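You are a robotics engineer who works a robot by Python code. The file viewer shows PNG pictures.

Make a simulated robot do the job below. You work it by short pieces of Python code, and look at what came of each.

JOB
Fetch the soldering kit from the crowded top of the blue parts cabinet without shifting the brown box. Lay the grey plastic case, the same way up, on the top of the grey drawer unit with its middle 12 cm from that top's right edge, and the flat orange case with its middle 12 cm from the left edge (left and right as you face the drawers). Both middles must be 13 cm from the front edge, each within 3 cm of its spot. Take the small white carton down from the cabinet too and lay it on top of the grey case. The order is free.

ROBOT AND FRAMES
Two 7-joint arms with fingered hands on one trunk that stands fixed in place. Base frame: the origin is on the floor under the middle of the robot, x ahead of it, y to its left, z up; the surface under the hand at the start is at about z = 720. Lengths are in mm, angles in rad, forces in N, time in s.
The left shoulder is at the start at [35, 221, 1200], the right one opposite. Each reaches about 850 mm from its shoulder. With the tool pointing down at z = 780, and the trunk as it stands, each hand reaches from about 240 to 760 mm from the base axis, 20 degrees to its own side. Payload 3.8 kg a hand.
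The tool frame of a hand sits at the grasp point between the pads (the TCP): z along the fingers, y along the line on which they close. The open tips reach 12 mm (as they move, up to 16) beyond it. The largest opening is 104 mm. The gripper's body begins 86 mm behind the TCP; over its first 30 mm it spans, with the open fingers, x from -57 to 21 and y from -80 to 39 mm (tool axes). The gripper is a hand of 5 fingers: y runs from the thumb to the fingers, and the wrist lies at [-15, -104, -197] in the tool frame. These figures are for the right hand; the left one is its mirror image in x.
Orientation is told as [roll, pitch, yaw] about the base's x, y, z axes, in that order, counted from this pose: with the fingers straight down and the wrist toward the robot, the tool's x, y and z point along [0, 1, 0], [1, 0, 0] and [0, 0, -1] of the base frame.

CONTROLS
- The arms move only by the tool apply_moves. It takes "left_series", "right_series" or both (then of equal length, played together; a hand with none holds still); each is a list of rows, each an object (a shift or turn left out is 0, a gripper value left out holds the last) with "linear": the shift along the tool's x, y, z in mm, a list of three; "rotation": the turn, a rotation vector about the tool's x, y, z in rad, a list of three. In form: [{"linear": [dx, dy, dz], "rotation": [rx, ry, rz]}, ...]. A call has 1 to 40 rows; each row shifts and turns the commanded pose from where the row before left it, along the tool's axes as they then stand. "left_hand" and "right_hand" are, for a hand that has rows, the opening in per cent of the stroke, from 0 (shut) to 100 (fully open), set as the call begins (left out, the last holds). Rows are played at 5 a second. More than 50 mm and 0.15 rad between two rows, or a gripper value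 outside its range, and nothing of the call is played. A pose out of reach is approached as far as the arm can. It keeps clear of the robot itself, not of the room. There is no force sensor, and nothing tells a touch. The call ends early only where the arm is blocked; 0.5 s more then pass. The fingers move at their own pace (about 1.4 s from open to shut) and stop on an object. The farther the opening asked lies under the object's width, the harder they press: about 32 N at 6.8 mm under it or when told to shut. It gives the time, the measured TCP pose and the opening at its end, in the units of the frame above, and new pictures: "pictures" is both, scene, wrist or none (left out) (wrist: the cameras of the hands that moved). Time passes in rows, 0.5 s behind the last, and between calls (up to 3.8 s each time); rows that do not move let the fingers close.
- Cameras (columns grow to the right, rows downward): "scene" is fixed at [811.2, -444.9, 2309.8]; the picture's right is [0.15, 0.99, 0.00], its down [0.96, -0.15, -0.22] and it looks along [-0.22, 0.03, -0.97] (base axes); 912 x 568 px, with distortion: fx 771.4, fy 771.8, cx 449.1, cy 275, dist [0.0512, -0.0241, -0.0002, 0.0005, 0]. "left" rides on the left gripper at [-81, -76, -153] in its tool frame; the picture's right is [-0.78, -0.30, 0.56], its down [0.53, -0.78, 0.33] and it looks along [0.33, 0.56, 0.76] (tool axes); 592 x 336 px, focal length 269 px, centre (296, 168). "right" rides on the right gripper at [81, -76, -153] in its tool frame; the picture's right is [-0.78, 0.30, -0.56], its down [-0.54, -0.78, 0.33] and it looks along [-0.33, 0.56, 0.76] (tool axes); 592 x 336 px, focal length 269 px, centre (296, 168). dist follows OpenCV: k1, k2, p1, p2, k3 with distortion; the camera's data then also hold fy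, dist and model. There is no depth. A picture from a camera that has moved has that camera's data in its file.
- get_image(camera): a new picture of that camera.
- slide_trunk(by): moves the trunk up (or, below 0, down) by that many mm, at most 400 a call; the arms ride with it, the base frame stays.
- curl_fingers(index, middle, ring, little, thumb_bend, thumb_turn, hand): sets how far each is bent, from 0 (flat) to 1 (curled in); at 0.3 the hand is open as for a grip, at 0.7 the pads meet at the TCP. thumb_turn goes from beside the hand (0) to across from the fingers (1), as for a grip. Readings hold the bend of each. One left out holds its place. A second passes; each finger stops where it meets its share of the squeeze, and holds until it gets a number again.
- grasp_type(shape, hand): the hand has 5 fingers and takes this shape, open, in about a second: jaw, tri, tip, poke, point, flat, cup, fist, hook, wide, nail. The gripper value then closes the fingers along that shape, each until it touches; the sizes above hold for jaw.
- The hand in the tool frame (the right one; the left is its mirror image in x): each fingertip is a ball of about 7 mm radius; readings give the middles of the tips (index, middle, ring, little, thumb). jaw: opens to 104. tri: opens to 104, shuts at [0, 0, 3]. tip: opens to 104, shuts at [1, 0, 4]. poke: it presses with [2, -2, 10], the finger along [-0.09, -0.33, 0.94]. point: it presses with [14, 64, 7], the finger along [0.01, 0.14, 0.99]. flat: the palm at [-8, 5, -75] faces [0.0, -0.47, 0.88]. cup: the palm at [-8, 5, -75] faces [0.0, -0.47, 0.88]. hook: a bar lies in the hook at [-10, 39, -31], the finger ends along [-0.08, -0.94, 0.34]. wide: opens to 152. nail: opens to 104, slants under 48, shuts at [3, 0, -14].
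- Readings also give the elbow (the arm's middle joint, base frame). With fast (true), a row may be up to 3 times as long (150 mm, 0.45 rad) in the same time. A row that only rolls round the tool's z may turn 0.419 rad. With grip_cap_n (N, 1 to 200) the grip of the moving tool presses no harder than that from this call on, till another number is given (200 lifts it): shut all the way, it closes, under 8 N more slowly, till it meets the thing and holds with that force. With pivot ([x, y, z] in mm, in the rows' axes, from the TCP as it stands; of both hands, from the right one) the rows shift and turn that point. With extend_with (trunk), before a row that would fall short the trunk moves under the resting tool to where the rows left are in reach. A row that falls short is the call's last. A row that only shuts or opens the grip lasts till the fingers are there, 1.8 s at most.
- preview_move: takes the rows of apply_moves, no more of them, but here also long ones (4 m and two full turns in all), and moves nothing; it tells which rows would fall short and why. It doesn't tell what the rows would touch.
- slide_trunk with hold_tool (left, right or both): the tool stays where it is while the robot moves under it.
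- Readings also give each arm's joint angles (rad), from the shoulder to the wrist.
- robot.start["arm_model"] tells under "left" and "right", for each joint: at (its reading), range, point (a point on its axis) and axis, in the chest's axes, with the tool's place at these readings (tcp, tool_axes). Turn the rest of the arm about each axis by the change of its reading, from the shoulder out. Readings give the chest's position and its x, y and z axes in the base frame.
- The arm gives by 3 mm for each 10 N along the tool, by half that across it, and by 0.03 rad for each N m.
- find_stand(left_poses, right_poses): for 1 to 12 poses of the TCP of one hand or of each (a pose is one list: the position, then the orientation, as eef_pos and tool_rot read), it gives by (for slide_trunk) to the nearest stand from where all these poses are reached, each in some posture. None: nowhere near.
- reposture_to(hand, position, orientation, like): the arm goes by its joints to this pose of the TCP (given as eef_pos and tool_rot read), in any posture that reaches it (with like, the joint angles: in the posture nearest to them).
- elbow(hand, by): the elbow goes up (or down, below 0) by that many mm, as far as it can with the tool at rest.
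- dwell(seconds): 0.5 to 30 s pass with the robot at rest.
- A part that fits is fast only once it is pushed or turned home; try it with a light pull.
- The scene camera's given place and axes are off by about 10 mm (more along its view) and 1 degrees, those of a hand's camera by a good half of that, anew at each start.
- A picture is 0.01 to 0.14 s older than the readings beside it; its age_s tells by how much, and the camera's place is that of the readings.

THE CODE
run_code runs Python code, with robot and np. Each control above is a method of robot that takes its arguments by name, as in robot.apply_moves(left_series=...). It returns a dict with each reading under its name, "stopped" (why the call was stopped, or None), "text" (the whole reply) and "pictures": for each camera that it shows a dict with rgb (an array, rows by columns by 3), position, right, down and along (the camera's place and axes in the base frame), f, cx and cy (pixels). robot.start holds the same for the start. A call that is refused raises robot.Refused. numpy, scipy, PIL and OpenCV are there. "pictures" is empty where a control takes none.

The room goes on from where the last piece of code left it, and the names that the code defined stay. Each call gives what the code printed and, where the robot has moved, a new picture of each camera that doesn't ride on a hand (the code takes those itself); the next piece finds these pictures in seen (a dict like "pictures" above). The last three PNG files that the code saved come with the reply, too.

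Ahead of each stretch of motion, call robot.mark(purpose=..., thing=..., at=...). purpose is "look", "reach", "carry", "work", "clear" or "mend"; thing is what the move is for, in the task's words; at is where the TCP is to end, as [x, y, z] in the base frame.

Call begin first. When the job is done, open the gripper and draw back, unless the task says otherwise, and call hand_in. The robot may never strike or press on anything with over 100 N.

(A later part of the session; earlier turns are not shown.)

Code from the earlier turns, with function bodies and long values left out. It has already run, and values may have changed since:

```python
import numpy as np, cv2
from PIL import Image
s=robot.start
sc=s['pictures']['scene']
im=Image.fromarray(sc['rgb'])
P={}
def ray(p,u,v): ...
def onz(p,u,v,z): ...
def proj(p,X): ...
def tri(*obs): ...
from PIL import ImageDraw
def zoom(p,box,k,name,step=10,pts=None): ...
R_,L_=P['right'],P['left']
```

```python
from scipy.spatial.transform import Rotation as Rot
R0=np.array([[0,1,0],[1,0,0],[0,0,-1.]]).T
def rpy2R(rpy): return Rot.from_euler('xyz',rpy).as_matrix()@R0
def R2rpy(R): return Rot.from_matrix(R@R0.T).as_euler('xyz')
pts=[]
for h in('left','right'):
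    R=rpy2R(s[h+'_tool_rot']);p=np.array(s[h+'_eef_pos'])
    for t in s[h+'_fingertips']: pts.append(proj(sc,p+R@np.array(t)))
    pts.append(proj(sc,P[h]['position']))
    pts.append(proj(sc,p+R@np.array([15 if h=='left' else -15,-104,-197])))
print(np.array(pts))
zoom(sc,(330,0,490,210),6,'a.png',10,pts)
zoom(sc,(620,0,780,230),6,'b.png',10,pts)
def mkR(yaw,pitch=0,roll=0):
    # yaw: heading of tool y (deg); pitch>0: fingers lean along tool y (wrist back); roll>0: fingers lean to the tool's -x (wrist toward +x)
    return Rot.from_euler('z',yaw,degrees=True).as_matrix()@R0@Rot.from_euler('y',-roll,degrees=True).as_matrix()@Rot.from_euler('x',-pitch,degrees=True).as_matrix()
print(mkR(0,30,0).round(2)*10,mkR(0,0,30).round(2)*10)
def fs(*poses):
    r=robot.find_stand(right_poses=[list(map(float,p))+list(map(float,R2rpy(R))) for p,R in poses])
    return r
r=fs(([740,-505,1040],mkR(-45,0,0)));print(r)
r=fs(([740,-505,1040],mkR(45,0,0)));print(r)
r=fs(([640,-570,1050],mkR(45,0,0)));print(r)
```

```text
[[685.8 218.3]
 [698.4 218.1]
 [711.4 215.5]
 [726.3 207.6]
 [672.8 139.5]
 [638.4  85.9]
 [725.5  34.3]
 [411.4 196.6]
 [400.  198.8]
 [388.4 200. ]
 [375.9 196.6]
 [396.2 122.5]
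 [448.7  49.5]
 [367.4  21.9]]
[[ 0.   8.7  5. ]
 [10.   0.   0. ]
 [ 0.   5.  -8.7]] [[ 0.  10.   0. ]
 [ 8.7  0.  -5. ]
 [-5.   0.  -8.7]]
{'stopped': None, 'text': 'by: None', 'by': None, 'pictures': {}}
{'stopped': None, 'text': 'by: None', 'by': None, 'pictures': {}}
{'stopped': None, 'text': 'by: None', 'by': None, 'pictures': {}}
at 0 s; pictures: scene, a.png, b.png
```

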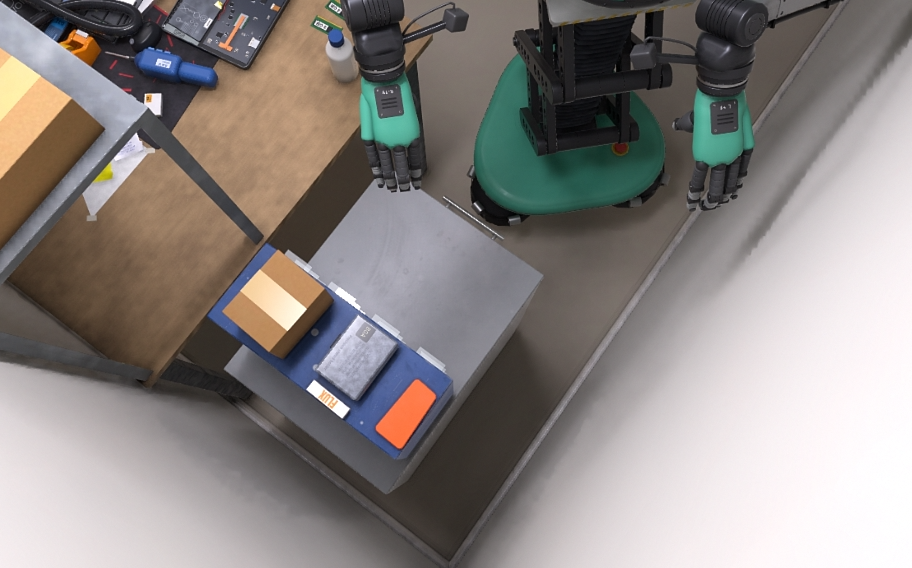

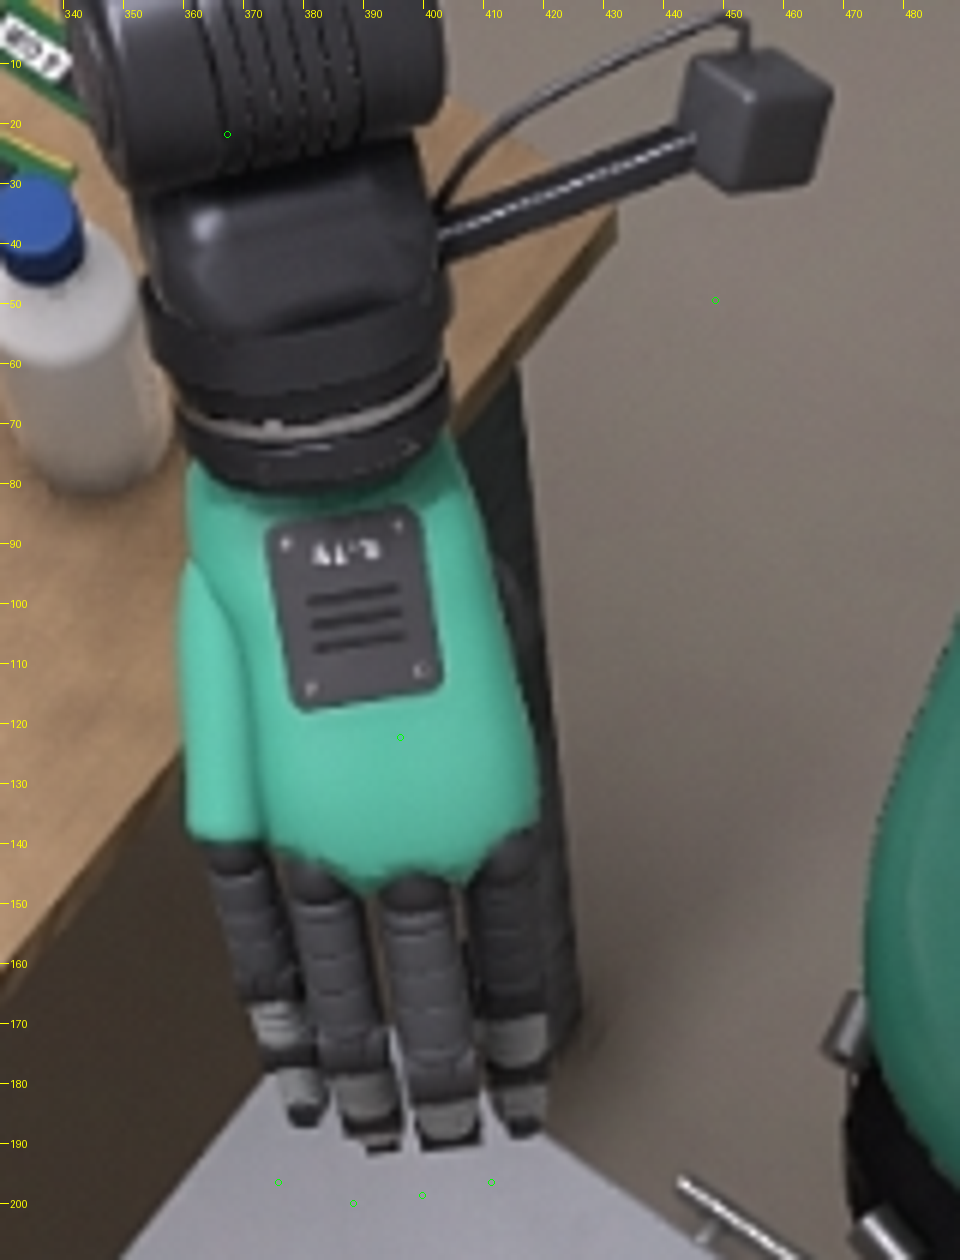

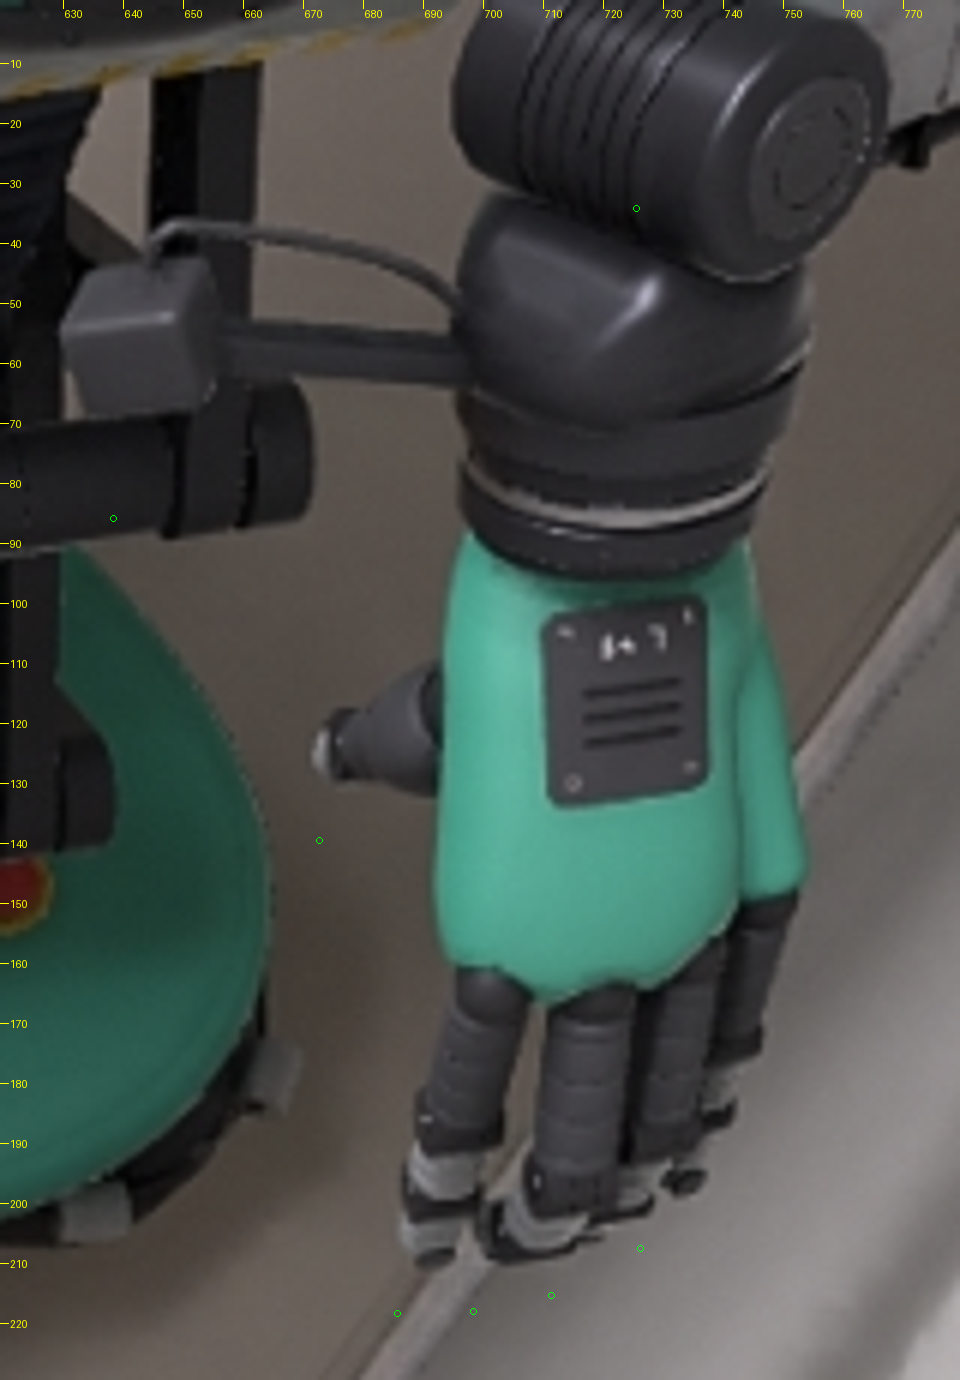

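```python
from scipy.optimize import least_squares
def adj(p,d):
    # d: shift (3) and turn (3, deg) in the camera's own axes
    C=np.array([p['right'],p['down'],p['along']]).T
    U,_,Vt=np.linalg.svd(C);C=U@Vt
    C2=C@Rot.from_rotvec(np.radians(d[3:])).as_matrix()
    q=dict(p);q['position']=np.array(p['position'])+C@d[:3];q['right'],q['down'],q['along']=C2.T
    return q
V={'s0':('scene',sc),'r0':('right',R_),'l0':('left',L_)}
par={}  # name:(init,prior sigma)
for c,(a,b) in {'scene':(10,1.0),'right':(4,.6),'left':(4,.6)}.items():
    for i in range(6): par[f'{c}{i}']=(0,(a if i<3 else b)*(1.5 if (i==2 and c=='scene') else 1))
par.update(ux=(520,1e3),uy=(-200,1e3),uz=(720,5),uth=(-45,1e3),uW=(420,1e3),uD=(550,1e3),
           ca=(320,1e3),cl=(10,1e3),cW=(400,1e3),cD=(150,1e3),cz=(1030,1e3),cth=(0,2))
def U(q,a,r,z):  # a: from the front edge, r: from the left edge
    t=np.radians(q['uth']);A=np.array([np.cos(t),np.sin(t),0]);Rr=np.array([np.sin(t),-np.cos(t),0])
    return np.array([q['ux'],q['uy'],z])+a*A+r*Rr
def Cb(q,a,r,z):
    t=np.radians(q['cth']);return U(q,q['ca']+a*np.cos(t)+r*np.sin(t),q['cl']+r*np.cos(t)-a*np.sin(t),z)
PT={'uFL':lambda q:U(q,0,0,q['uz']),'uFR':lambda q:U(q,0,q['uW'],q['uz']),'uBL':lambda q:U(q,q['uD'],0,q['uz']),'uBR':lambda q:U(q,q['uD'],q['uW'],q['uz']),
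 'cFL':lambda q:Cb(q,0,0,q['cz']),'cFR':lambda q:Cb(q,0,q['cW'],q['cz']),'cBL':lambda q:Cb(q,q['cD'],0,q['cz']),'cBR':lambda q:Cb(q,q['cD'],q['cW'],q['cz']),
 'cFLb':lambda q:Cb(q,0,0,q['uz']),'cFRb':lambda q:Cb(q,0,q['cW'],q['uz']),'cBLb':lambda q:Cb(q,q['cD'],0,q['uz'])}
def freept(n,X,zf=None):
    par[n+'x']=(X[0],1e3);par[n+'y']=(X[1],1e3)
    if zf is None:
        par[n+'z']=(X[2],1e3);PT[n]=lambda q:np.array([q[n+'x'],q[n+'y'],q[n+'z']])
    else: PT[n]=lambda q:np.array([q[n+'x'],q[n+'y'],zf(q)])
def fixpt(n,X): PT[n]=lambda q:np.array(X,float)
OB=[];LN=[]
def ob(v,n,u,w,sg=.7):OB.append((v,n,u,w,sg))
def ln(v,n1,n2,u,w,sg=.7):LN.append((v,n1,n2,u,w,sg))
for a in [('uFL',542.7,275.3),('uBL',386,493.5),('uBR',223.5,368),('cFL',452,380),('cBL',395,459),('cFR',266,242.5),('cBR',206.5,315.5)]:ob('s0',*a)
ln('s0','uFL','uFR',420,189);ln('s0','uFR','uBR',373,179);ln('s0','uFR','uBR',308,262)
for a in [('uFL',84.5,165.7),('cFL',273,93.3),('cBL',327,93),('cFLb',222,150.5),('cFRb',267,289,1.5)]:ob('r0',*a)
ln('r0','uFL','uFR',124.5,335);ln('r0','uFL','uBL',215,147.5);ln('r0','uFR','uBR',196,335);ln('r0','uFR','uBR',255,301)
ln('r0','cFL','cFR',322,229);ln('r0','cBL','cBR',365,188)
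for a in [('uFL',491,235),('cFLb',526.5,105),('cFL',544,3,1.5)]:ob('l0',*a)
ln('l0','uFL','uFR',591,260.5);ln('l0','uFL','uBL',520.5,104)
freept('d1',[586,-634],lambda q:q['cz']);ob('s0','d1',314.3,331.8,.4);ob('r0','d1',339.7,194.5,.4)
freept('d2',[742,-578],lambda q:q['cz']);ob('s0','d2',361.2,422.2,.4);ob('r0','d2',335.5,123.3,.4)
def tipw(r,h,i): return np.array(r[h+'_eef_pos'])+rpy2R(r[h+'_tool_rot'])@np.array(r[h+'_fingertips'][i])
fixpt('Ri',tipw(s,'right',0));ob('s0','Ri',415.5,183,2)
fixpt('Rl',tipw(s,'right',3));ob('s0','Rl',379.5,182,2)
fixpt('Li',tipw(s,'left',0));ob('s0','Li',690,204.5,2)
fixpt('Lt',tipw(s,'left',4));ob('s0','Lt',676,124.5,2)
# grey case
par.update(gx=(650,1e3),gy=(-570,1e3),gth=(-45,1e3),gW=(80,1e3),gL=(112,1e3),gH=(30,1e3))
def box(n,q,sa,sr,z):
    t=np.radians(q[n+'th']);A=np.array([np.cos(t),np.sin(t),0]);Rr=np.array([np.sin(t),-np.cos(t),0])
    return np.array([q[n+'x'],q[n+'y'],z])+sa*A*q[n+'L']/2+sr*Rr*q[n+'W']/2
def addbox(n):
    for nm,sa,sr in(('FL',-1,-1),('FR',-1,1),('BL',1,-1),('BR',1,1)):
        PT[n+nm]=lambda q,sa=sa,sr=sr:box(n,q,sa,sr,q['cz']+q[n+'H'])
        PT[n+nm+'b']=lambda q,sa=sa,sr=sr:box(n,q,sa,sr,q['cz'])
addbox('g')
for a in [('gFL',396.8,342.5),('gFR',357.8,314),('gBR',315.5,369.5),('gBL',354.5,399.5)]:ob('s0',*a)
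for a in [('gFL',301.5,134.5),('gFR',317.5,176.5),('gFLb',294.5,139,1),('gFRb',310,180,1)]:ob('r0',*a)
par.update(wx=(720,1e3),wy=(-620,1e3),wth=(-45,1e3),wW=(75,1e3),wL=(20,1e3),wH=(18,5));addbox('w')
for a in [('wFL',349.7,408.2),('wFR',313.7,379.3),('wBR',305.6,388.8),('wBL',341.8,418)]:ob('s0',*a,.4)
par.update(bx=(560,1e3),by=(-700,1e3),bth=(-45,1e3),bW=(100,1e3),bL=(120,1e3),bH=(90,1e3));addbox('b')
for a in [('bFL',324,287.5),('bFR',277.5,249),('bBR',221.5,310.5),('bBL',268.5,350.5),('bFLb',333,299.5),('bBLb',282,358.5)]:ob('s0',*a)
ob('r0','bFLb',320.5,205.5)
par['oH']=(8,10)
for n,a,b in[('oFL',(437,395.5),(290,92.5)),('oFR',(416,377),(296,113)),('oBR',(373.5,428),(332.5,113)),('oBL',(400,450.5),(325,91.5))]:
    freept(n,[740,-500],lambda q:q['cz']+q['oH']);ob('s0',n,*a);ob('r0',n,*b,1)
Q={}
def solve(verbose=True):
    global Q,CAM
    names=list(par);x0=np.array([Q.get(n,par[n][0]) for n in names],float)
    m=np.array([par[n][0] for n in names],float);sg=np.array([par[n][1] for n in names],float)
    def cams(q): return {v:adj(p,np.array([q[f'{c}{i}'] for i in range(6)])) for v,(c,p) in V.items()}
    def res(x):
        q=dict(zip(names,x));C=cams(q);r=[]
        for v,n,u,w,s_ in OB: r+=list((proj(C[v],PT[n](q))-(u,w))/s_)
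        for v,n1,n2,u,w,s_ in LN:
            o,d=ray(C[v],u,w);nn=np.cross(PT[n1](q)-o,PT[n2](q)-o);r.append(d@nn/np.linalg.norm(nn)*C[v]['f']/s_)
        return np.r_[r,(x-m)/sg]
    o=least_squares(res,x0,loss='soft_l1',f_scale=2,x_scale='jac')
    Q=dict(zip(names,o.x));CAM=cams(Q)
    sd=np.sqrt(np.diag(np.linalg.inv(o.jac.T@o.jac)))
    if verbose:
        print('; '.join(f'{n} {v:.1f}±{e:.1f}' for n,v,e in zip(names,o.x,sd)))
        f=o.fun
        for i,a in enumerate(OB):
            if np.abs(f[2*i:2*i+2]).max()>1.8: print('res',a,f[2*i:2*i+2]*a[-1])
        for i,a in enumerate(LN):
            if abs(f[2*len(OB)+i])>1.8: print('res',a,f[2*len(OB)+i]*a[-1])
solve()
for n in PT: print(n,PT[n](Q),end='; ')
```

```text
scene0 -2.3±4.8; scene1 17.4±5.1; scene2 0.5±6.0; scene3 -0.1±0.2; scene4 -0.1±0.2; scene5 -0.1±0.3; right0 -1.9±2.9; right1 1.4±2.8; right2 0.6±2.4; right3 0.1±0.3; right4 -0.2±0.3; right5 0.3±0.3; left0 -0.8±3.2; left1 -1.2±3.6; left2 -2.1±3.2; left3 0.1±0.3; left4 -0.3±0.3; left5 0.2±0.3; ux 502.6±2.8; uy -202.9±2.4; uz 720.1±4.3; uth -44.8±0.3; uW 417.9±2.4; uD 545.9±3.1; ca 311.1±1.9; cl 10.5±1.3; cW 397.4±2.4; cD 157.5±1.3; cz 1018.5±3.3; cth -0.2±0.2; d1x 601.4±2.8; d1y -646.5±2.7; d2x 761.5±2.9; d2y -587.5±2.8; gx 656.6±2.6; gy -579.4±2.5; gth -44.8±0.5; gW 82.2±1.1; gL 113.0±1.3; gH 26.9±1.6; wx 716.5±2.9; wy -634.7±2.9; wth -46.6±0.5; wW 76.2±0.8; wL 19.8±0.7; wH 18.0±5.0; bx 558.0±2.9; by -689.1±2.9; bth -48.3±0.4; bW 98.3±1.5; bL 128.2±1.2; bH 100.4±4.5; oH 7.9±1.6; oFLx 738.3±2.7; oFLy -458.5±2.5; oFRx 703.0±2.7; oFRy -488.3±2.5; oBRx 774.0±3.0; oBRy -568.0±2.9; oBLx 815.6±3.1; oBLy -530.6±2.9
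res ('r0', 'gFLb', 294.5, 139, 1) [-0.6  2. ]
res ('r0', 'cFL', 'cFR', 322, 229, 0.7) 1.3963487041758993
uFL [ 502.6 -202.9  720.1]; uFR [ 207.8 -499.1  720.1]; uBL [ 889.6 -587.9  720.1]; uBR [ 594.9 -884.1  720.1]; cFL [ 715.7 -429.7 1018.5]; cFR [ 434.5 -710.6 1018.5]; cBL [ 827.  -541.2 1018.5]; cBR [ 545.8 -822.  1018.5]; cFLb [ 715.7 -429.7  720.1]; cFRb [ 434.5 -710.6  720.1]; cBLb [ 827.  -541.2  720.1]; d1 [ 601.4 -646.5 1018.5]; d2 [ 761.5 -587.5 1018.5]; Ri [ 449.4 -443.5 1252.1]; Rl [ 449.3 -492.9 1274.2]; Li [ 550.1  -73.4 1283.4]; Lt [ 434.   -66.5 1284.1]; gFL [ 645.5 -510.4 1045.5]; gFLb [ 645.5 -510.4 1018.5]; gFR [ 587.6 -568.7 1045.5]; gFRb [ 587.6 -568.7 1018.5]; gBL [ 725.6 -590.1 1045.5]; gBLb [ 725.6 -590.1 1018.5]; gBR [ 667.7 -648.3 1045.5]; gBRb [ 667.7 -648.3 1018.5]; wFL [ 737.3 -601.3 1036.5]; wFLb [ 737.3 -601.3 1018.5]; wFR [ 682.  -653.7 1036.5]; wFRb [ 682.  -653.7 1018.5]; wBL [ 750.9 -615.6 1036.5]; wBLb [ 750.9 -615.6 1018.5]; wBR [ 695.6 -668.1 1036.5]; wBRb [ 695.6 -668.1 1018.5]; bFL [ 552.1 -608.6 1118.9]; bFLb [ 552.1 -608.6 1018.5]; bFR [ 478.7 -673.9 1118.9]; bFRb [ 478.7 -673.9 1018.5]; bBL [ 637.3 -704.3 1118.9]; bBLb [ 637.3 -704.3 1018.5]; bBR [ 563.9 -769.7 1118.9]; bBRb [ 563.9 -769.7 1018.5]; oFL [ 738.3 -458.5 1026.5]; oFR [ 703.  -488.3 1026.5]; oBR [ 774.  -568.  1026.5]; oBL [ 815.6 -530.6 1026.5];
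at 0 s; pictures: none, as the robot has not moved
```

```python
import time
t0=time.time()
for nm,p in(('grey',[657,-579,1035]),('orange',[758,-511,1028]),('white',[716,-635,1030])):
    print(nm,'yaw45 roll:',[(ro,fs((p,mkR(45,0,ro)))['by']) for ro in (10,20,30,40,50,60,70)])
    print(nm,'yaw-45 pitch:',[(pi,fs((p,mkR(-45,pi,0)))['by']) for pi in (0,10,15,20,25,30,35,40,50)])
    print(nm,'yaw-135 roll:',[(ro,fs((p,mkR(-135,0,-ro)))['by']) for ro in (30,45,60,75)])
    print(time.time()-t0)
```

```text
grey yaw45 roll: [(10, None), (20, None), (30, None), (40, -100.0), (50, -100.0), (60, -200.0), (70, -100.0)]
grey yaw-45 pitch: [(0, None), (10, -100.0), (15, -100.0), (20, -100.0), (25, -100.0), (30, -200.0), (35, -100.0), (40, -100.0), (50, -100.0)]
grey yaw-135 roll: [(30, None), (45, -200.0), (60, -200.0), (75, -200.0)]
3.659658193588257
orange yaw45 roll: [(10, None), (20, None), (30, None), (40, None), (50, -200.0), (60, -200.0), (70, -200.0)]
orange yaw-45 pitch: [(0, None), (10, None), (15, None), (20, -200.0), (25, -200.0), (30, -200.0), (35, -200.0), (40, -200.0), (50, -200.0)]
orange yaw-135 roll: [(30, None), (45, None), (60, None), (75, None)]
7.176676511764526
white yaw45 roll: [(10, None), (20, None), (30, None), (40, None), (50, None), (60, -200.0), (70, -200.0)]
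white yaw-45 pitch: [(0, None), (10, None), (15, None), (20, None), (25, -200.0), (30, -200.0), (35, -200.0), (40, -200.0), (50, -200.0)]
white yaw-135 roll: [(30, None), (45, None), (60, None), (75, -200.0)]
10.777647972106934
at 0 s; pictures: scene
```

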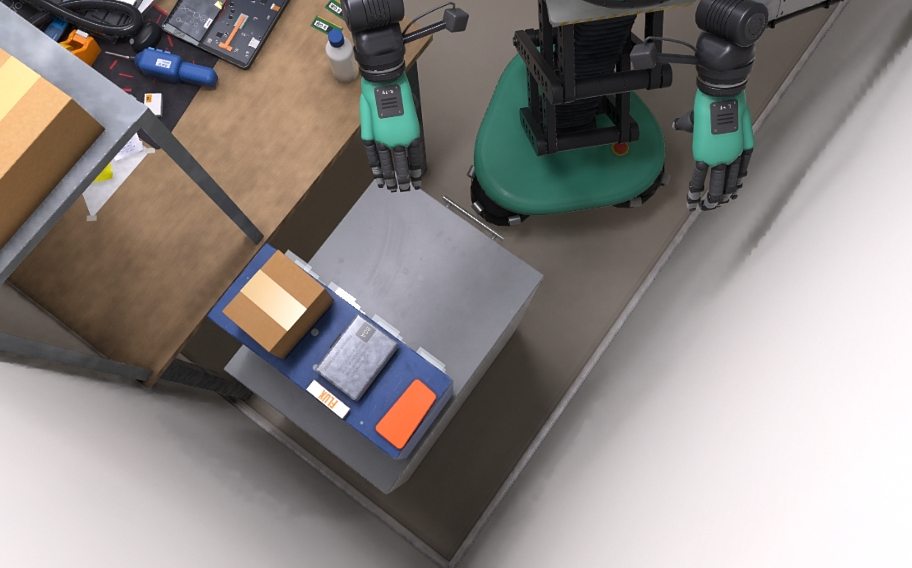

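```python
AM=s['arm_model']['right']
def fk(q,full=False):
    Rm=np.eye(3);t=np.zeros(3);pts=[]
    for i in range(7):
        ax=np.array(AM['axis'][i]);ax/=np.linalg.norm(ax);pt=np.array(AM['point'][i])
        pts.append(Rm@pt+t)
        Ri=Rot.from_rotvec(ax*(q[i]-AM['at'][i])).as_matrix()
        t=t+Rm@(pt-Ri@pt);Rm=Rm@Ri
    p=Rm@np.array(AM['tcp'])+t;R=Rm@np.array(AM['tool_axes']).T
    return (p,R,np.array(pts)) if full else (p,R)
WR=np.array([-15,-104,-197.])
p,R,pts=fk(AM['at'],True);print(pts,p+R@WR, R.T@(pts[5]-p),R.T@np.array(AM['axis'][6])*100)
# boundary of wrist positions
def edge(z,ang,Rm):
    out=[]
    d=np.array([np.cos(np.radians(ang)),np.sin(np.radians(ang)),0])
    for r in range(560,760,10):
        w=np.array([35,-221,z])+d*r
        out.append((r,fs((w-Rm@WR,Rm))['by']))
        if out[-1][1] is None: break
    o=[out[0]]+[b for a,b in zip(out,out[1:]) if a[1]!=b[1]]
    return o
for z in(1200,1100,1000,900):
    for ang in(0,-35,-70):
        print(z,ang,edge(z,ang,mkR(ang,45,0)))
```

```text
[[  39.7 -151.9    0.3]
 [  39.7 -220.9    0.3]
 [  39.6 -308.5    0.6]
 [  58.3 -512.9   24. ]
 [ 128.3 -517.1  107.5]
 [ 267.8 -464.8  273.5]
 [ 304.6 -464.8  232.6]] [ 268.3 -464.8  273.3] [ -15.  -104.4 -197.3] [ 0.  60.2 79.9]
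1200 0 [(560, -100.0), (580, -200.0), (630, None)]
1200 -35 [(560, -100.0), (610, None)]
1200 -70 [(560, 0.0), (600, None)]
1100 0 [(560, -200.0), (660, None)]
1100 -35 [(560, -200.0), (650, None)]
1100 -70 [(560, -100.0), (610, None)]
1000 0 [(560, -200.0), (680, None)]
1000 -35 [(560, -200.0), (660, None)]
1000 -70 [(560, -200.0), (620, None)]
900 0 [(560, -200.0), (670, None)]
900 -35 [(560, -200.0), (660, None)]
900 -70 [(560, -200.0), (620, None)]
at 0 s; pictures: scene
```

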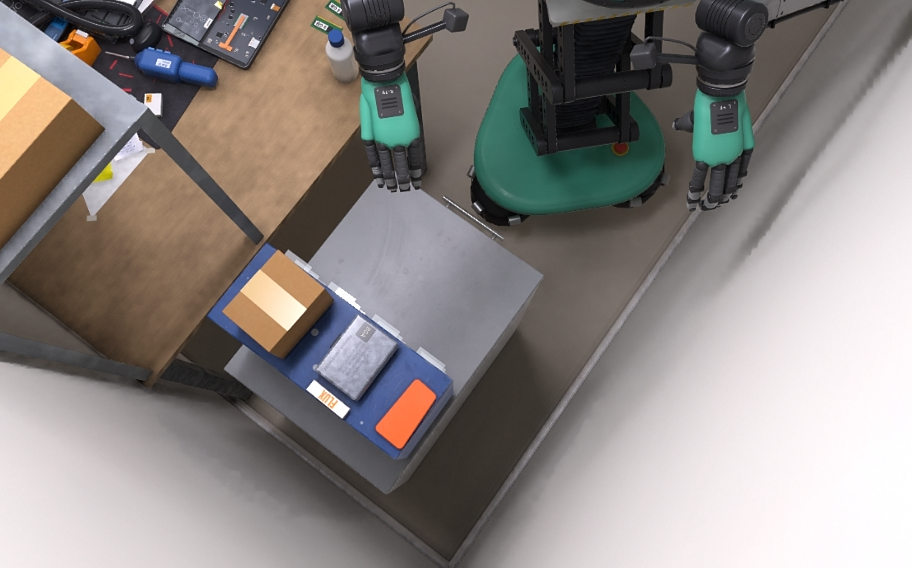

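```python
def bnd(c,az,el):
    d=np.array([np.cos(np.radians(az))*np.cos(np.radians(el)),np.sin(np.radians(az))*np.cos(np.radians(el)),np.sin(np.radians(el))])
    Rm=mkR(az,45,0);lo,hi=520,720;by=None
    for i in range(7):
        m=(lo+hi)/2;b=fs((c+d*m-Rm@WR,Rm))['by']
        if b is None: hi=m
        else: lo=m;by=b
    return c+d*lo,by
B=[bnd(np.array([100,-221,1000.]),az,el) for az in(10,-25,-60) for el in(-25,-10,5,20,30,40,50,60)]
for b in B: print(b)
for by in set(b[1] for b in B):
    X=np.array([b[0] for b in B if b[1]==by])
    if len(X)>=4:
        o=least_squares(lambda x:np.linalg.norm(X-[x[0],-221,x[1]],axis=1)-x[2],[100,1000,600]);print(by,o.x,o.fun)
S=CAM['s0']
def toU(X):
    t=np.radians(Q['uth']);d=np.array(X)[:2]-[Q['ux'],Q['uy']];return np.array([d@[np.cos(t),np.sin(t)],d@[np.sin(t),-np.cos(t)],X[2]])
for n,u,v,z in[('corner',450,557,0),('lwall',690,215,0),('lwall2',835,8,0),('bwall',235,403,0),('post',259,240,760),('desk',430,36,760),('desk2',150,383,760),('shelf',148,110,1250)]:
    X=onz(S,u,v,z);print(n,X,toU(X))
print(toU(s['left_elbow']),toU(s['left_eef_pos']),toU([120,221,1000]))
```

```text
(array([ 650.6, -123.9,  739.3]), -200.0)
(array([ 690.7, -116.8,  894.2]), -200.0)
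(array([ 689.9, -117. , 1052.4]), -200.0)
(array([ 649.2, -124.2, 1203. ]), -200.0)
(array([ 614.1, -130.3, 1301.4]), -100.0)
(array([ 590.1, -134.6, 1417.6]), 100.0)
(array([ 549.8, -141.7, 1544.4]), 100.0)
(array([ 453.8, -158.6, 1622.2]), 100.0)
(array([ 605.4, -456.7,  740. ]), -200.0)
(array([ 643.6, -474.5,  894.2]), -200.0)
(array([ 642.8, -474.1, 1052.4]), -200.0)
(array([ 604.1, -456.1, 1202.4]), -200.0)
(array([ 574.4, -442.2, 1302.2]), 0.0)
(array([ 555.4, -433.4, 1421.6]), 100.0)
(array([ 517.6, -415.7, 1549.2]), 100.0)
(array([ 425.6, -372.8, 1622.2]), 100.0)
(array([ 376.7, -700.3,  741.9]), -200.0)
(array([ 396.8, -735.1,  895.3]), -200.0)
(array([ 396.4, -734.3, 1051.9]), -200.0)
(array([ 381.8, -709. , 1205.1]), -100.0)
(array([ 372.5, -693. , 1314.7]), 0.0)
(array([ 363.8, -677.9, 1442.7]), 100.0)
(array([ 330.9, -620.9, 1550.4]), 100.0)
(array([ 279.6, -532.1, 1622.2]), 100.0)
-200.0 [113.5 969.4 592. ] [ 0.3 -0.7 -0.5  0.4 -0.2  0.4  0.6 -0.2  0.2 -0.3 -0.1]
100.0 [  58.5 1170.2  607.1] [-14.3  15.6  -3.4 -11.   19.3  -5.3   6.3   8.3 -15.5]
corner [1115.3 -495.7    0. ] [ 640.9 -224.5    0. ]
lwall [236.3 392.4   0. ] [-608.6 -234.3    0. ]
lwall2 [-380.2 1005.8    0. ] [-1478.2  -234.4     0. ]
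bwall [  596.6 -1055.7     0. ] [668.2 538.3   0. ]
post [ 348.  -777.2  760. ] [295.5 516.1 760. ]
desk [ -57.1 -359.3  760. ] [-286.5  505.6  760. ]
desk2 [  607.7 -1017.5   760. ] [649.1 503.4 760. ]
shelf [ 279.8 -813.  1250. ] [ 272.4  589.6 1250. ]
[-475.1 -144.6 1374.5] [-103.2  -89.3 1286.2] [-570.1  -30.7 1000. ]
at 0 s; pictures: scene
```

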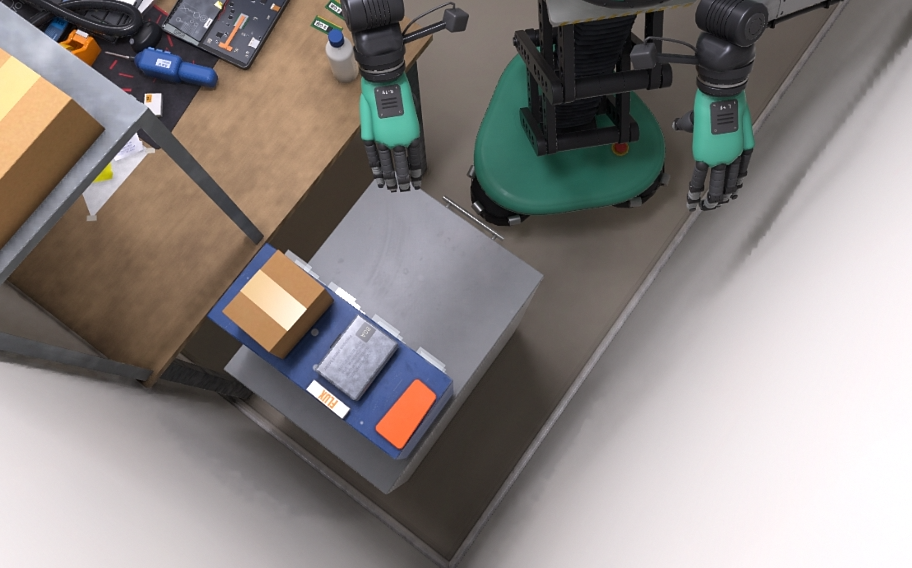

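```python
from scipy.spatial.transform import Slerp
from scipy.interpolate import CubicSpline, PchipInterpolator
CMD={h:(np.array(s[h+'_eef_pos']),rpy2R(s[h+'_tool_rot'])) for h in('left','right')}
LAST=s
def path(start,wps,step=40,rstep=.12,n=None,ease=.6):
    # smooth path through the waypoints, eased at both ends
    ps=np.array([start[0]]+[np.array(w[0],float) for w in wps]);Rs=[start[1]]+[w[1] for w in wps]
    rv=np.array([Rot.from_matrix(R@Rs[0].T).as_rotvec() for R in Rs])
    seg=[max(np.linalg.norm(ps[i+1]-ps[i])/step,Rot.from_matrix(Rs[i+1]@Rs[i].T).magnitude()/rstep,1e-3) for i in range(len(ps)-1)]
    t=np.r_[0,np.cumsum(seg)];T=t[-1]
    fp=PchipInterpolator(t,ps) if len(t)>2 else (lambda x:ps[0]+np.outer(x/T,ps[1]-ps[0]))
    fr=PchipInterpolator(t,rv) if len(t)>2 else (lambda x:np.outer(x/T,rv[1]))
    tt=np.linspace(0,T,400);pp=fp(tt);rr=fr(tt)
    L=np.r_[0,np.cumsum(np.maximum(np.linalg.norm(np.diff(pp,axis=0),axis=1)/step,np.linalg.norm(np.diff(rr,axis=0),axis=1)/rstep)+1e-9)]
    if n is None: n=max(2,int(np.ceil(L[-1]+2*ease)))
    w=np.ones(n)
    if n>2: w[0]=1-ease*.8;w[-1]=1-ease
    if n>5: w[1]=1-ease*.2;w[-2]=1-ease*.4
    u=np.interp(np.cumsum(w)/w.sum()*L[-1],L,tt)
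    return [(p,Rot.from_rotvec(r).as_matrix()@Rs[0]) for p,r in zip(fp(u),fr(u))]
def rows(start,poses):
    out=[];p,R=start
    for p2,R2 in poses:
        out.append({'linear':[float(x) for x in R.T@(p2-p)],'rotation':[float(x) for x in Rot.from_matrix(R.T@R2).as_rotvec()]});p,R=p2,R2
    return out
def hold(pose,n): return [pose]*n
def meas(r,h='right'): return np.array(r[h+'_eef_pos']),rpy2R(r[h+'_tool_rot'])
def rep(r,hands=('right',)):
    global LAST;LAST=r
    print('t',r['t'],'stopped',r['stopped'])
    for h in hands:
        p,R=meas(r,h)
        print(h,p,'err',p-CMD[h][0],np.degrees(Rot.from_matrix(R@CMD[h][1].T).as_rotvec()),'w',r[h+'_gripper_width'],'elbow',r[h+'_elbow'],'U',toU(r[h+'_elbow']),'q',r[h+'_joint angles'])
def go(right=None,left=None,**kw):
    a={}
    if right: a['right_series']=rows(CMD['right'],right)
    if left: a['left_series']=rows(CMD['left'],left)
    r=robot.apply_moves(**a,**kw)
    if right: CMD['right']=right[-1]
    if left: CMD['left']=left[-1]
    rep(r,[h for h,x in(('right',right),('left',left)) if x])
    return r
def pv(right=None,left=None):
    a={}
    if right: a['right_series']=rows(CMD['right'],right)
    if left: a['left_series']=rows(CMD['left'],left)
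    r=robot.preview_move(**a);print(r['text']);return r
A_=np.array([.7071,-.7071,0]);R_r=np.array([-.7071,-.7071,0]);Z=np.array([0,0,1.])
Rg=mkR(45.2,0,32)
g0=np.array([Q['gx'],Q['gy'],Q['cz']+17])
pre=g0-A_*75+Z*75
p1=path(CMD['right'],[(pre+Z*150,Rg)])
Rl=mkR(-40);wl=CMD['left'][0]+CMD['left'][1]@np.array([15,-104,-197.])+[-15,-75,0]
pl=wl-Rl@np.array([15,-104,-197.]);print(pl)
l1=path(CMD['left'],[(pl,Rl)],n=len(p1))
print(len(p1),pre);r=pv(p1,l1);print(r.keys())
for n,u,v,z in[('bottle base',344,68,760),('bottle cap',335,35,900),('bottle cap',335,35,860)]:
    X=onz(S,u,v,z);print(n,X,toU(X))
zoom(sc,(200,0,460,160),5,'a.png',10)
```

```text
[ 443.8 -205.2 1286.4]
10 [ 603.6 -526.3 1110.5]
every row is in reach
left fingertips at the last pose, as now bent (base frame): [[484.0, -249.0, 1282.0], [496.0, -236.0, 1282.0], [507.0, -224.0, 1286.0], [515.0, -210.0, 1305.0], [398.0, -169.0, 1283.0]]
right fingertips at the last pose, as now bent (base frame): [[641.0, -483.0, 1255.0], [653.0, -493.0, 1263.0], [661.0, -502.0, 1275.0], [662.0, -505.0, 1300.0], [562.0, -569.0, 1259.0]]
dict_keys(['stopped', 'text', 'every row is in reach', 'left fingertips at the last pose, as now bent (base frame)', 'right fingertips at the last pose, as now bent (base frame)', 'pictures'])
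bottle base [ -10.  -555.6  760. ] [-114.7  611.5  760. ]
bottle cap [  -7.7 -554.8  900. ] [-113.5  609.3  900. ]
bottle cap [ -31.4 -557.8  860. ] [-128.3  628.2  860. ]
at 0 s; pictures: scene, a.png
```

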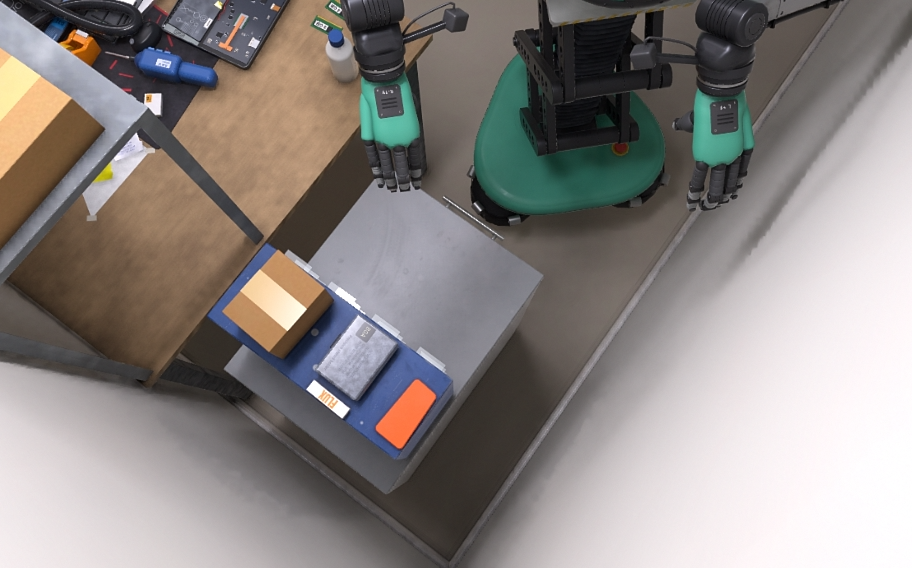

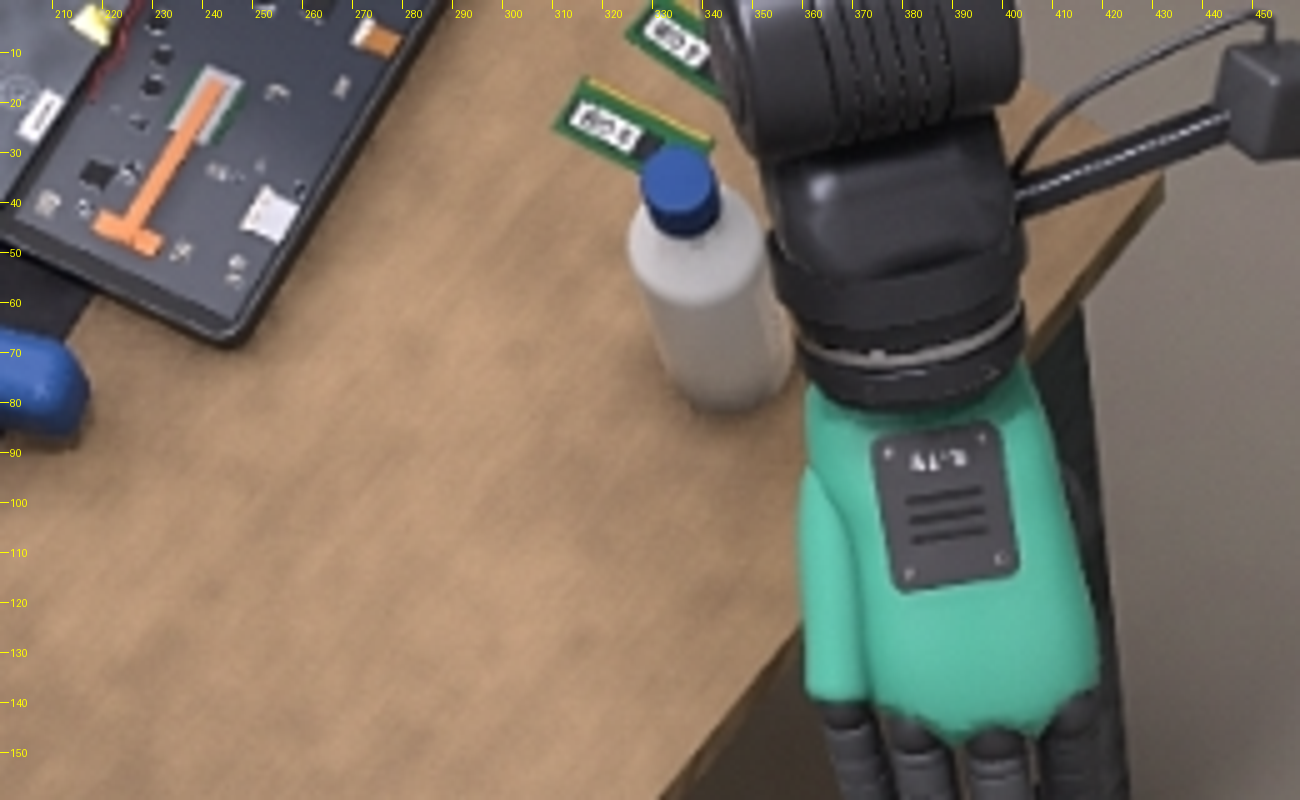

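```python
robot.mark(purpose='reach',thing='grey plastic case',at=[float(x) for x in g0])
r=go(p1,l1,pictures='wrist')
def addview(name,r,c): V[name]=(c,r['pictures'][c]);return r['pictures'][c]
addview('r1',r,'right');addview('l1',r,'left')
Image.fromarray(V['r1'][1]['rgb']).resize((1184,672),Image.LANCZOS).save('a.png')
Image.fromarray(V['l1'][1]['rgb']).resize((1184,672),Image.LANCZOS).save('b.png')
print(r['chest position'],r['trunk travel left (down, up)'])
```

```text
t 2.6 stopped None
right [ 603.1 -526.5 1259. ] err [-0.5 -0.2 -1.5] [ 0.1  0.1 -0.1] w 103.8 elbow [165.3, -447.5, 1333.7] U [ -66.6  411.3 1333.7] q [-0.552, 2.182, 0.738, 0.922, 2.272, -1.084, -1.211]
left [ 443.9 -205.9 1286.9] err [ 0.1 -0.7  0.5] [ 0.1 -0.2  0.1] w 103.7 elbow [263.9, 162.8, 1372.5] U [-427.1  -90.9 1372.5] q [2.29, -0.101, -1.466, 1.077, -1.375, 1.335, -2.552]
[-4.0, -0.3, 1202.4] [-275.0, 181.0]
at 3 s; pictures: scene, a.png, b.png
```

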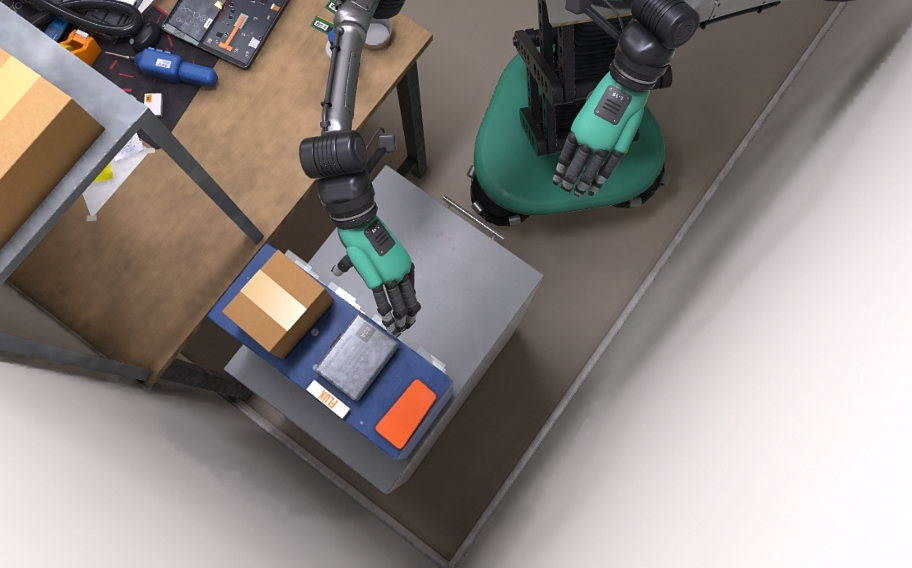

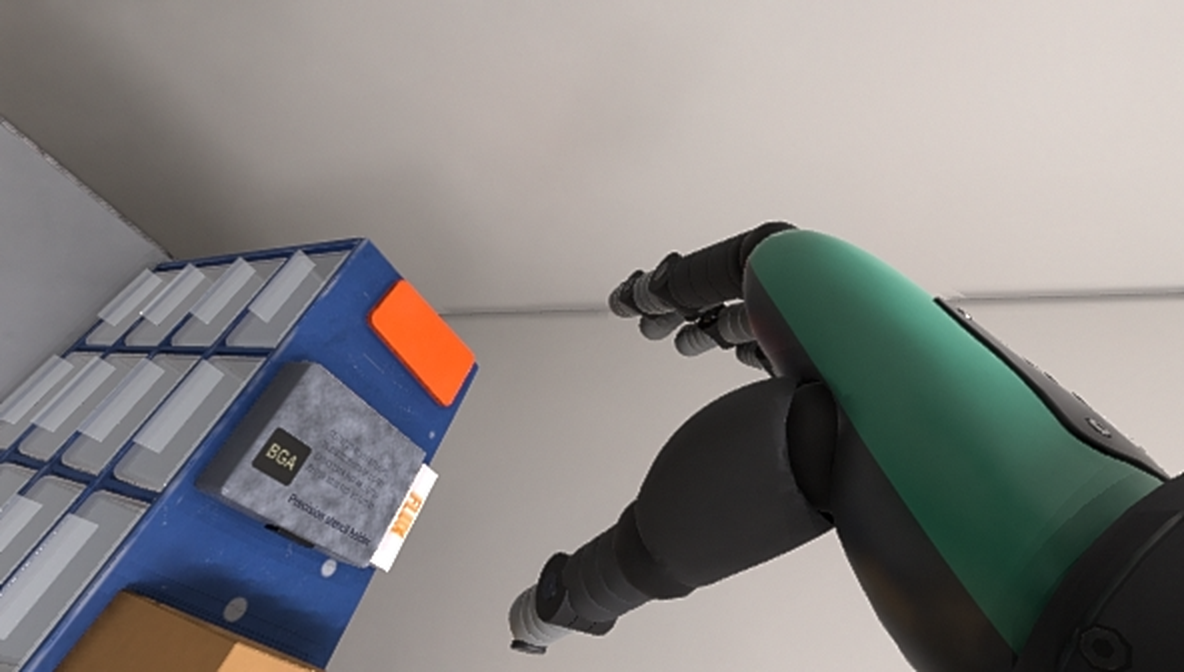

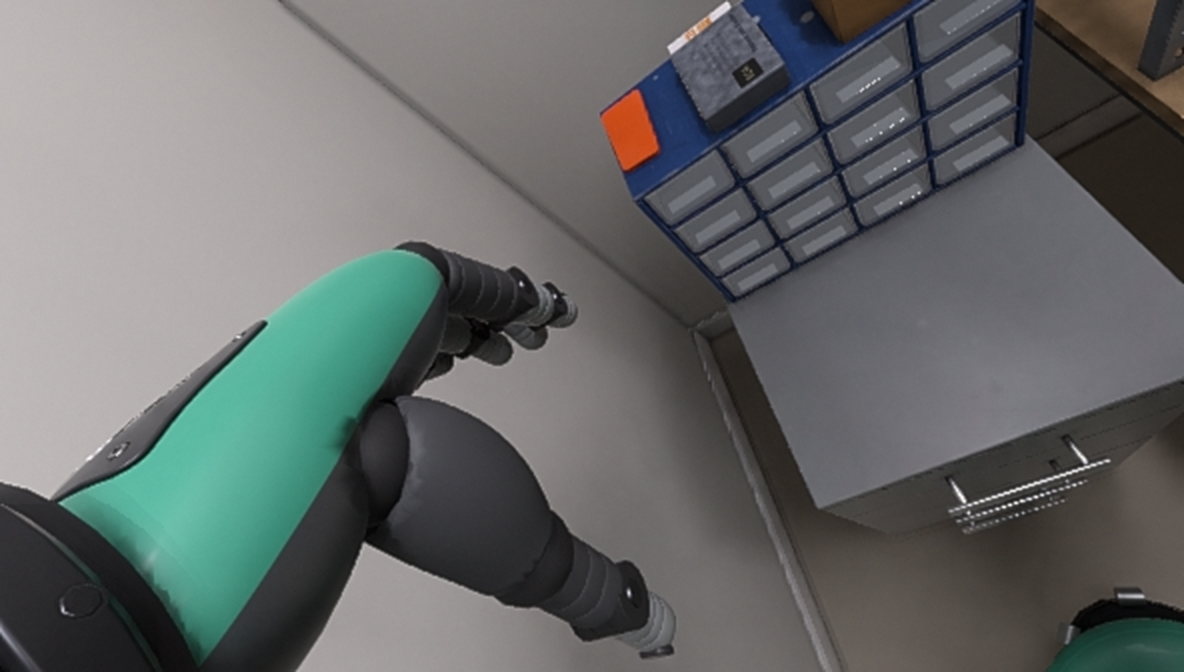

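```python
V['s1']=('scene',seen['scene'])
r=robot.slide_trunk(by=-150)
for h in CMD: CMD[h]=(CMD[h][0]-Z*150,CMD[h][1])
rep(r,('right','left'));print(r['chest position'],r['chest axes'],r['trunk travel left (down, up)'])
r=robot.grasp_type(shape='tri',hand='right');rep(r);print(r['right_fingertips'],r['right_bend'])
addview('r2',robot.get_image(camera='right'),'right');addview('l2',robot.get_image(camera='left'),'left')
Image.fromarray(V['r2'][1]['rgb']).resize((1184,672),Image.LANCZOS).save('a.png')
Image.fromarray(V['l2'][1]['rgb']).resize((1184,672),Image.LANCZOS).save('b.png')
```

```text
t 5.0 stopped None
right [ 601.2 -527.4 1112.8] err [-2.4 -1.1  2.3] [-0.1 -0.3 -0.1] w 103.8 elbow [169.8, -479.4, 1146.0] U [ -40.9  430.7 1146. ] q [-0.166, 1.995, 0.803, 1.166, 2.035, -1.185, -1.073]
left [ 442.4 -206.6 1135.5] err [-1.4 -1.4 -0.9] [-0.1 -0.1  0.2] w 103.7 elbow [327.2, 168.8, 1198.0] U [-386.4 -139.8 1198. ] q [2.442, -0.084, -1.267, 1.23, -1.518, 1.485, -2.402]
[51.7, 0.5, 1042.4] [[0.959, 0.0, -0.2835], [0.0, 1.0, -0.0001], [0.2835, 0.0001, 0.959]] [-125.0, 331.0]
t 5.9 stopped None
right [ 603.  -526.8 1111.4] err [-0.6 -0.5  0.9] [-0.1 -0.1 -0.1] w 101.8 elbow [169.8, -479.4, 1146.0] U [ -40.9  430.7 1146. ] q [-0.168, 1.993, 0.801, 1.168, 2.033, -1.183, -1.073]
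[[9.1, 57.5, 2.9], [-9.6, 58.6, 3.6], [-24.9, -7.6, -52.3], [-37.2, -9.1, -56.8], [0.4, -57.9, 1.7]] [0.31, 0.3, 0.93, 0.93, 0.3, 0.97]
at 6 s; pictures: scene, a.png, b.png
```

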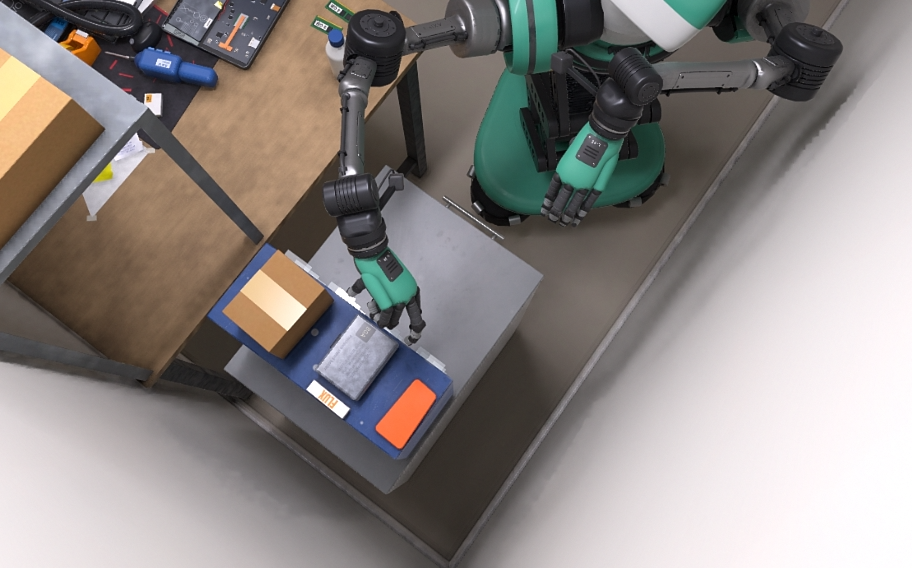

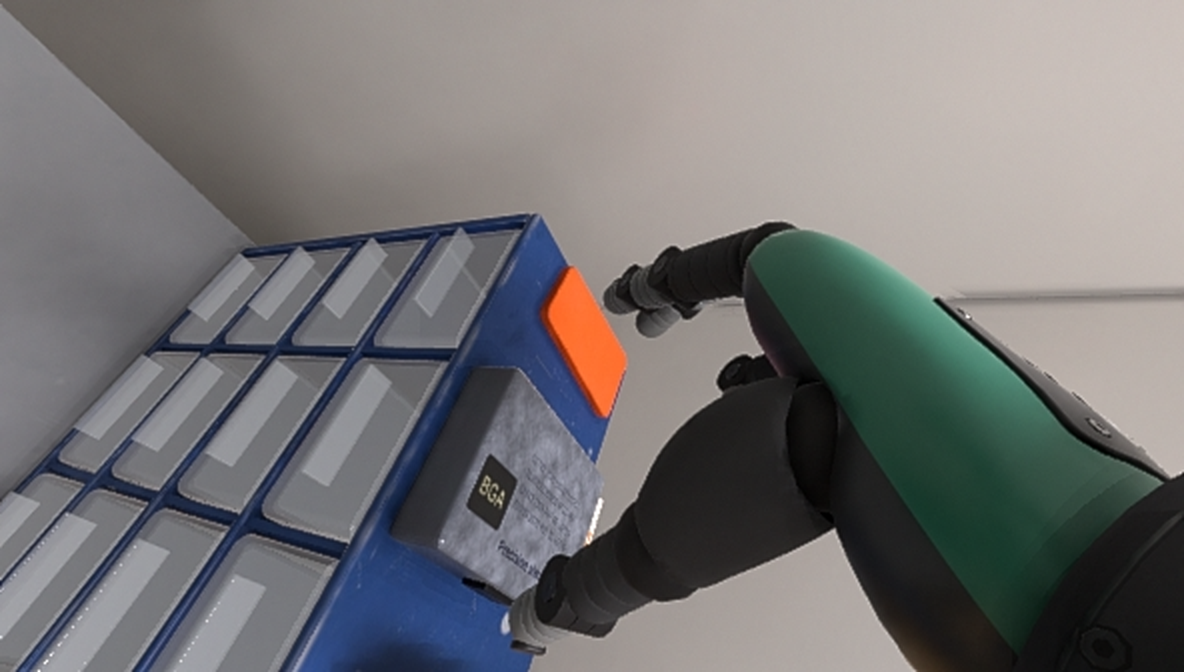

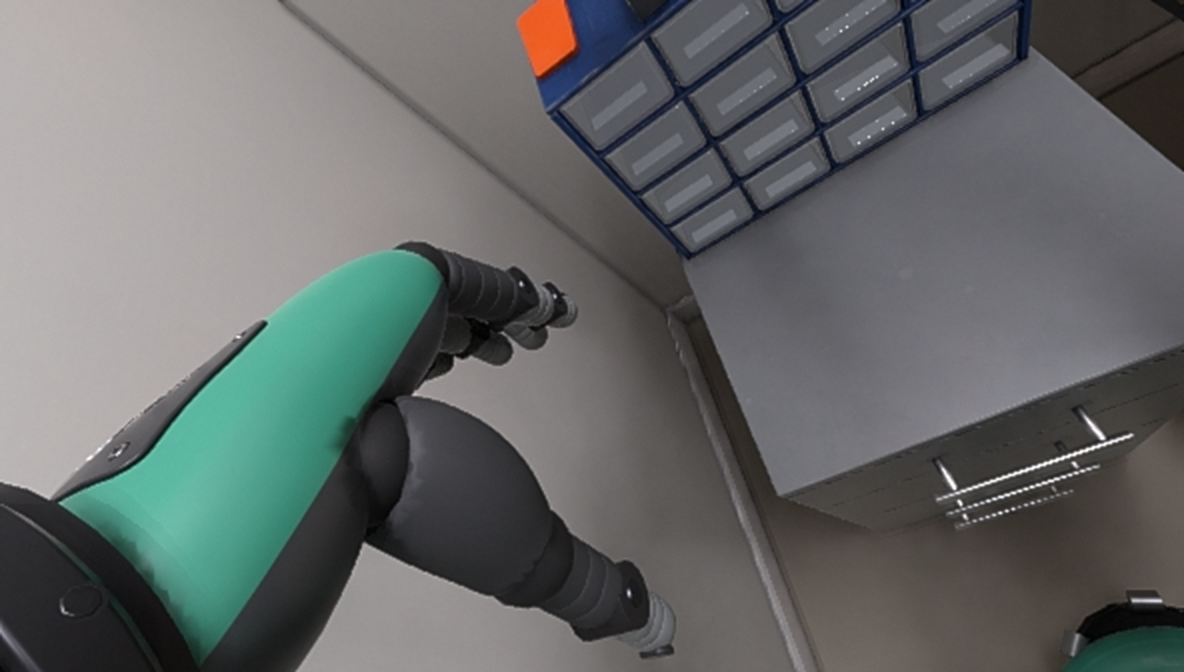

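```python
def cam(v):
    c,p=V[v];return adj(p,np.array([Q[f'{c}{i}'] for i in range(6)]))
def ov(v,box,k,name,names=None,extra=()):
    C=cam(v);ns=names or [n for n in PT if n[0] in 'ucgwodb']
    pts=[proj(C,PT[n](Q)) for n in ns if (PT[n](Q)-C['position'])@C['along']>0]+[proj(C,X) for X in extra]
    zoom(V[v][1],box,k,name,10,pts)
ov('r1',(60,110,250,320),6,'a.png');ov('r2',(180,95,330,320),6,'b.png');ov('l1',(290,0,440,160),8,'c.png')
```

```text
at 6 s; pictures: a.png, b.png, c.png
```

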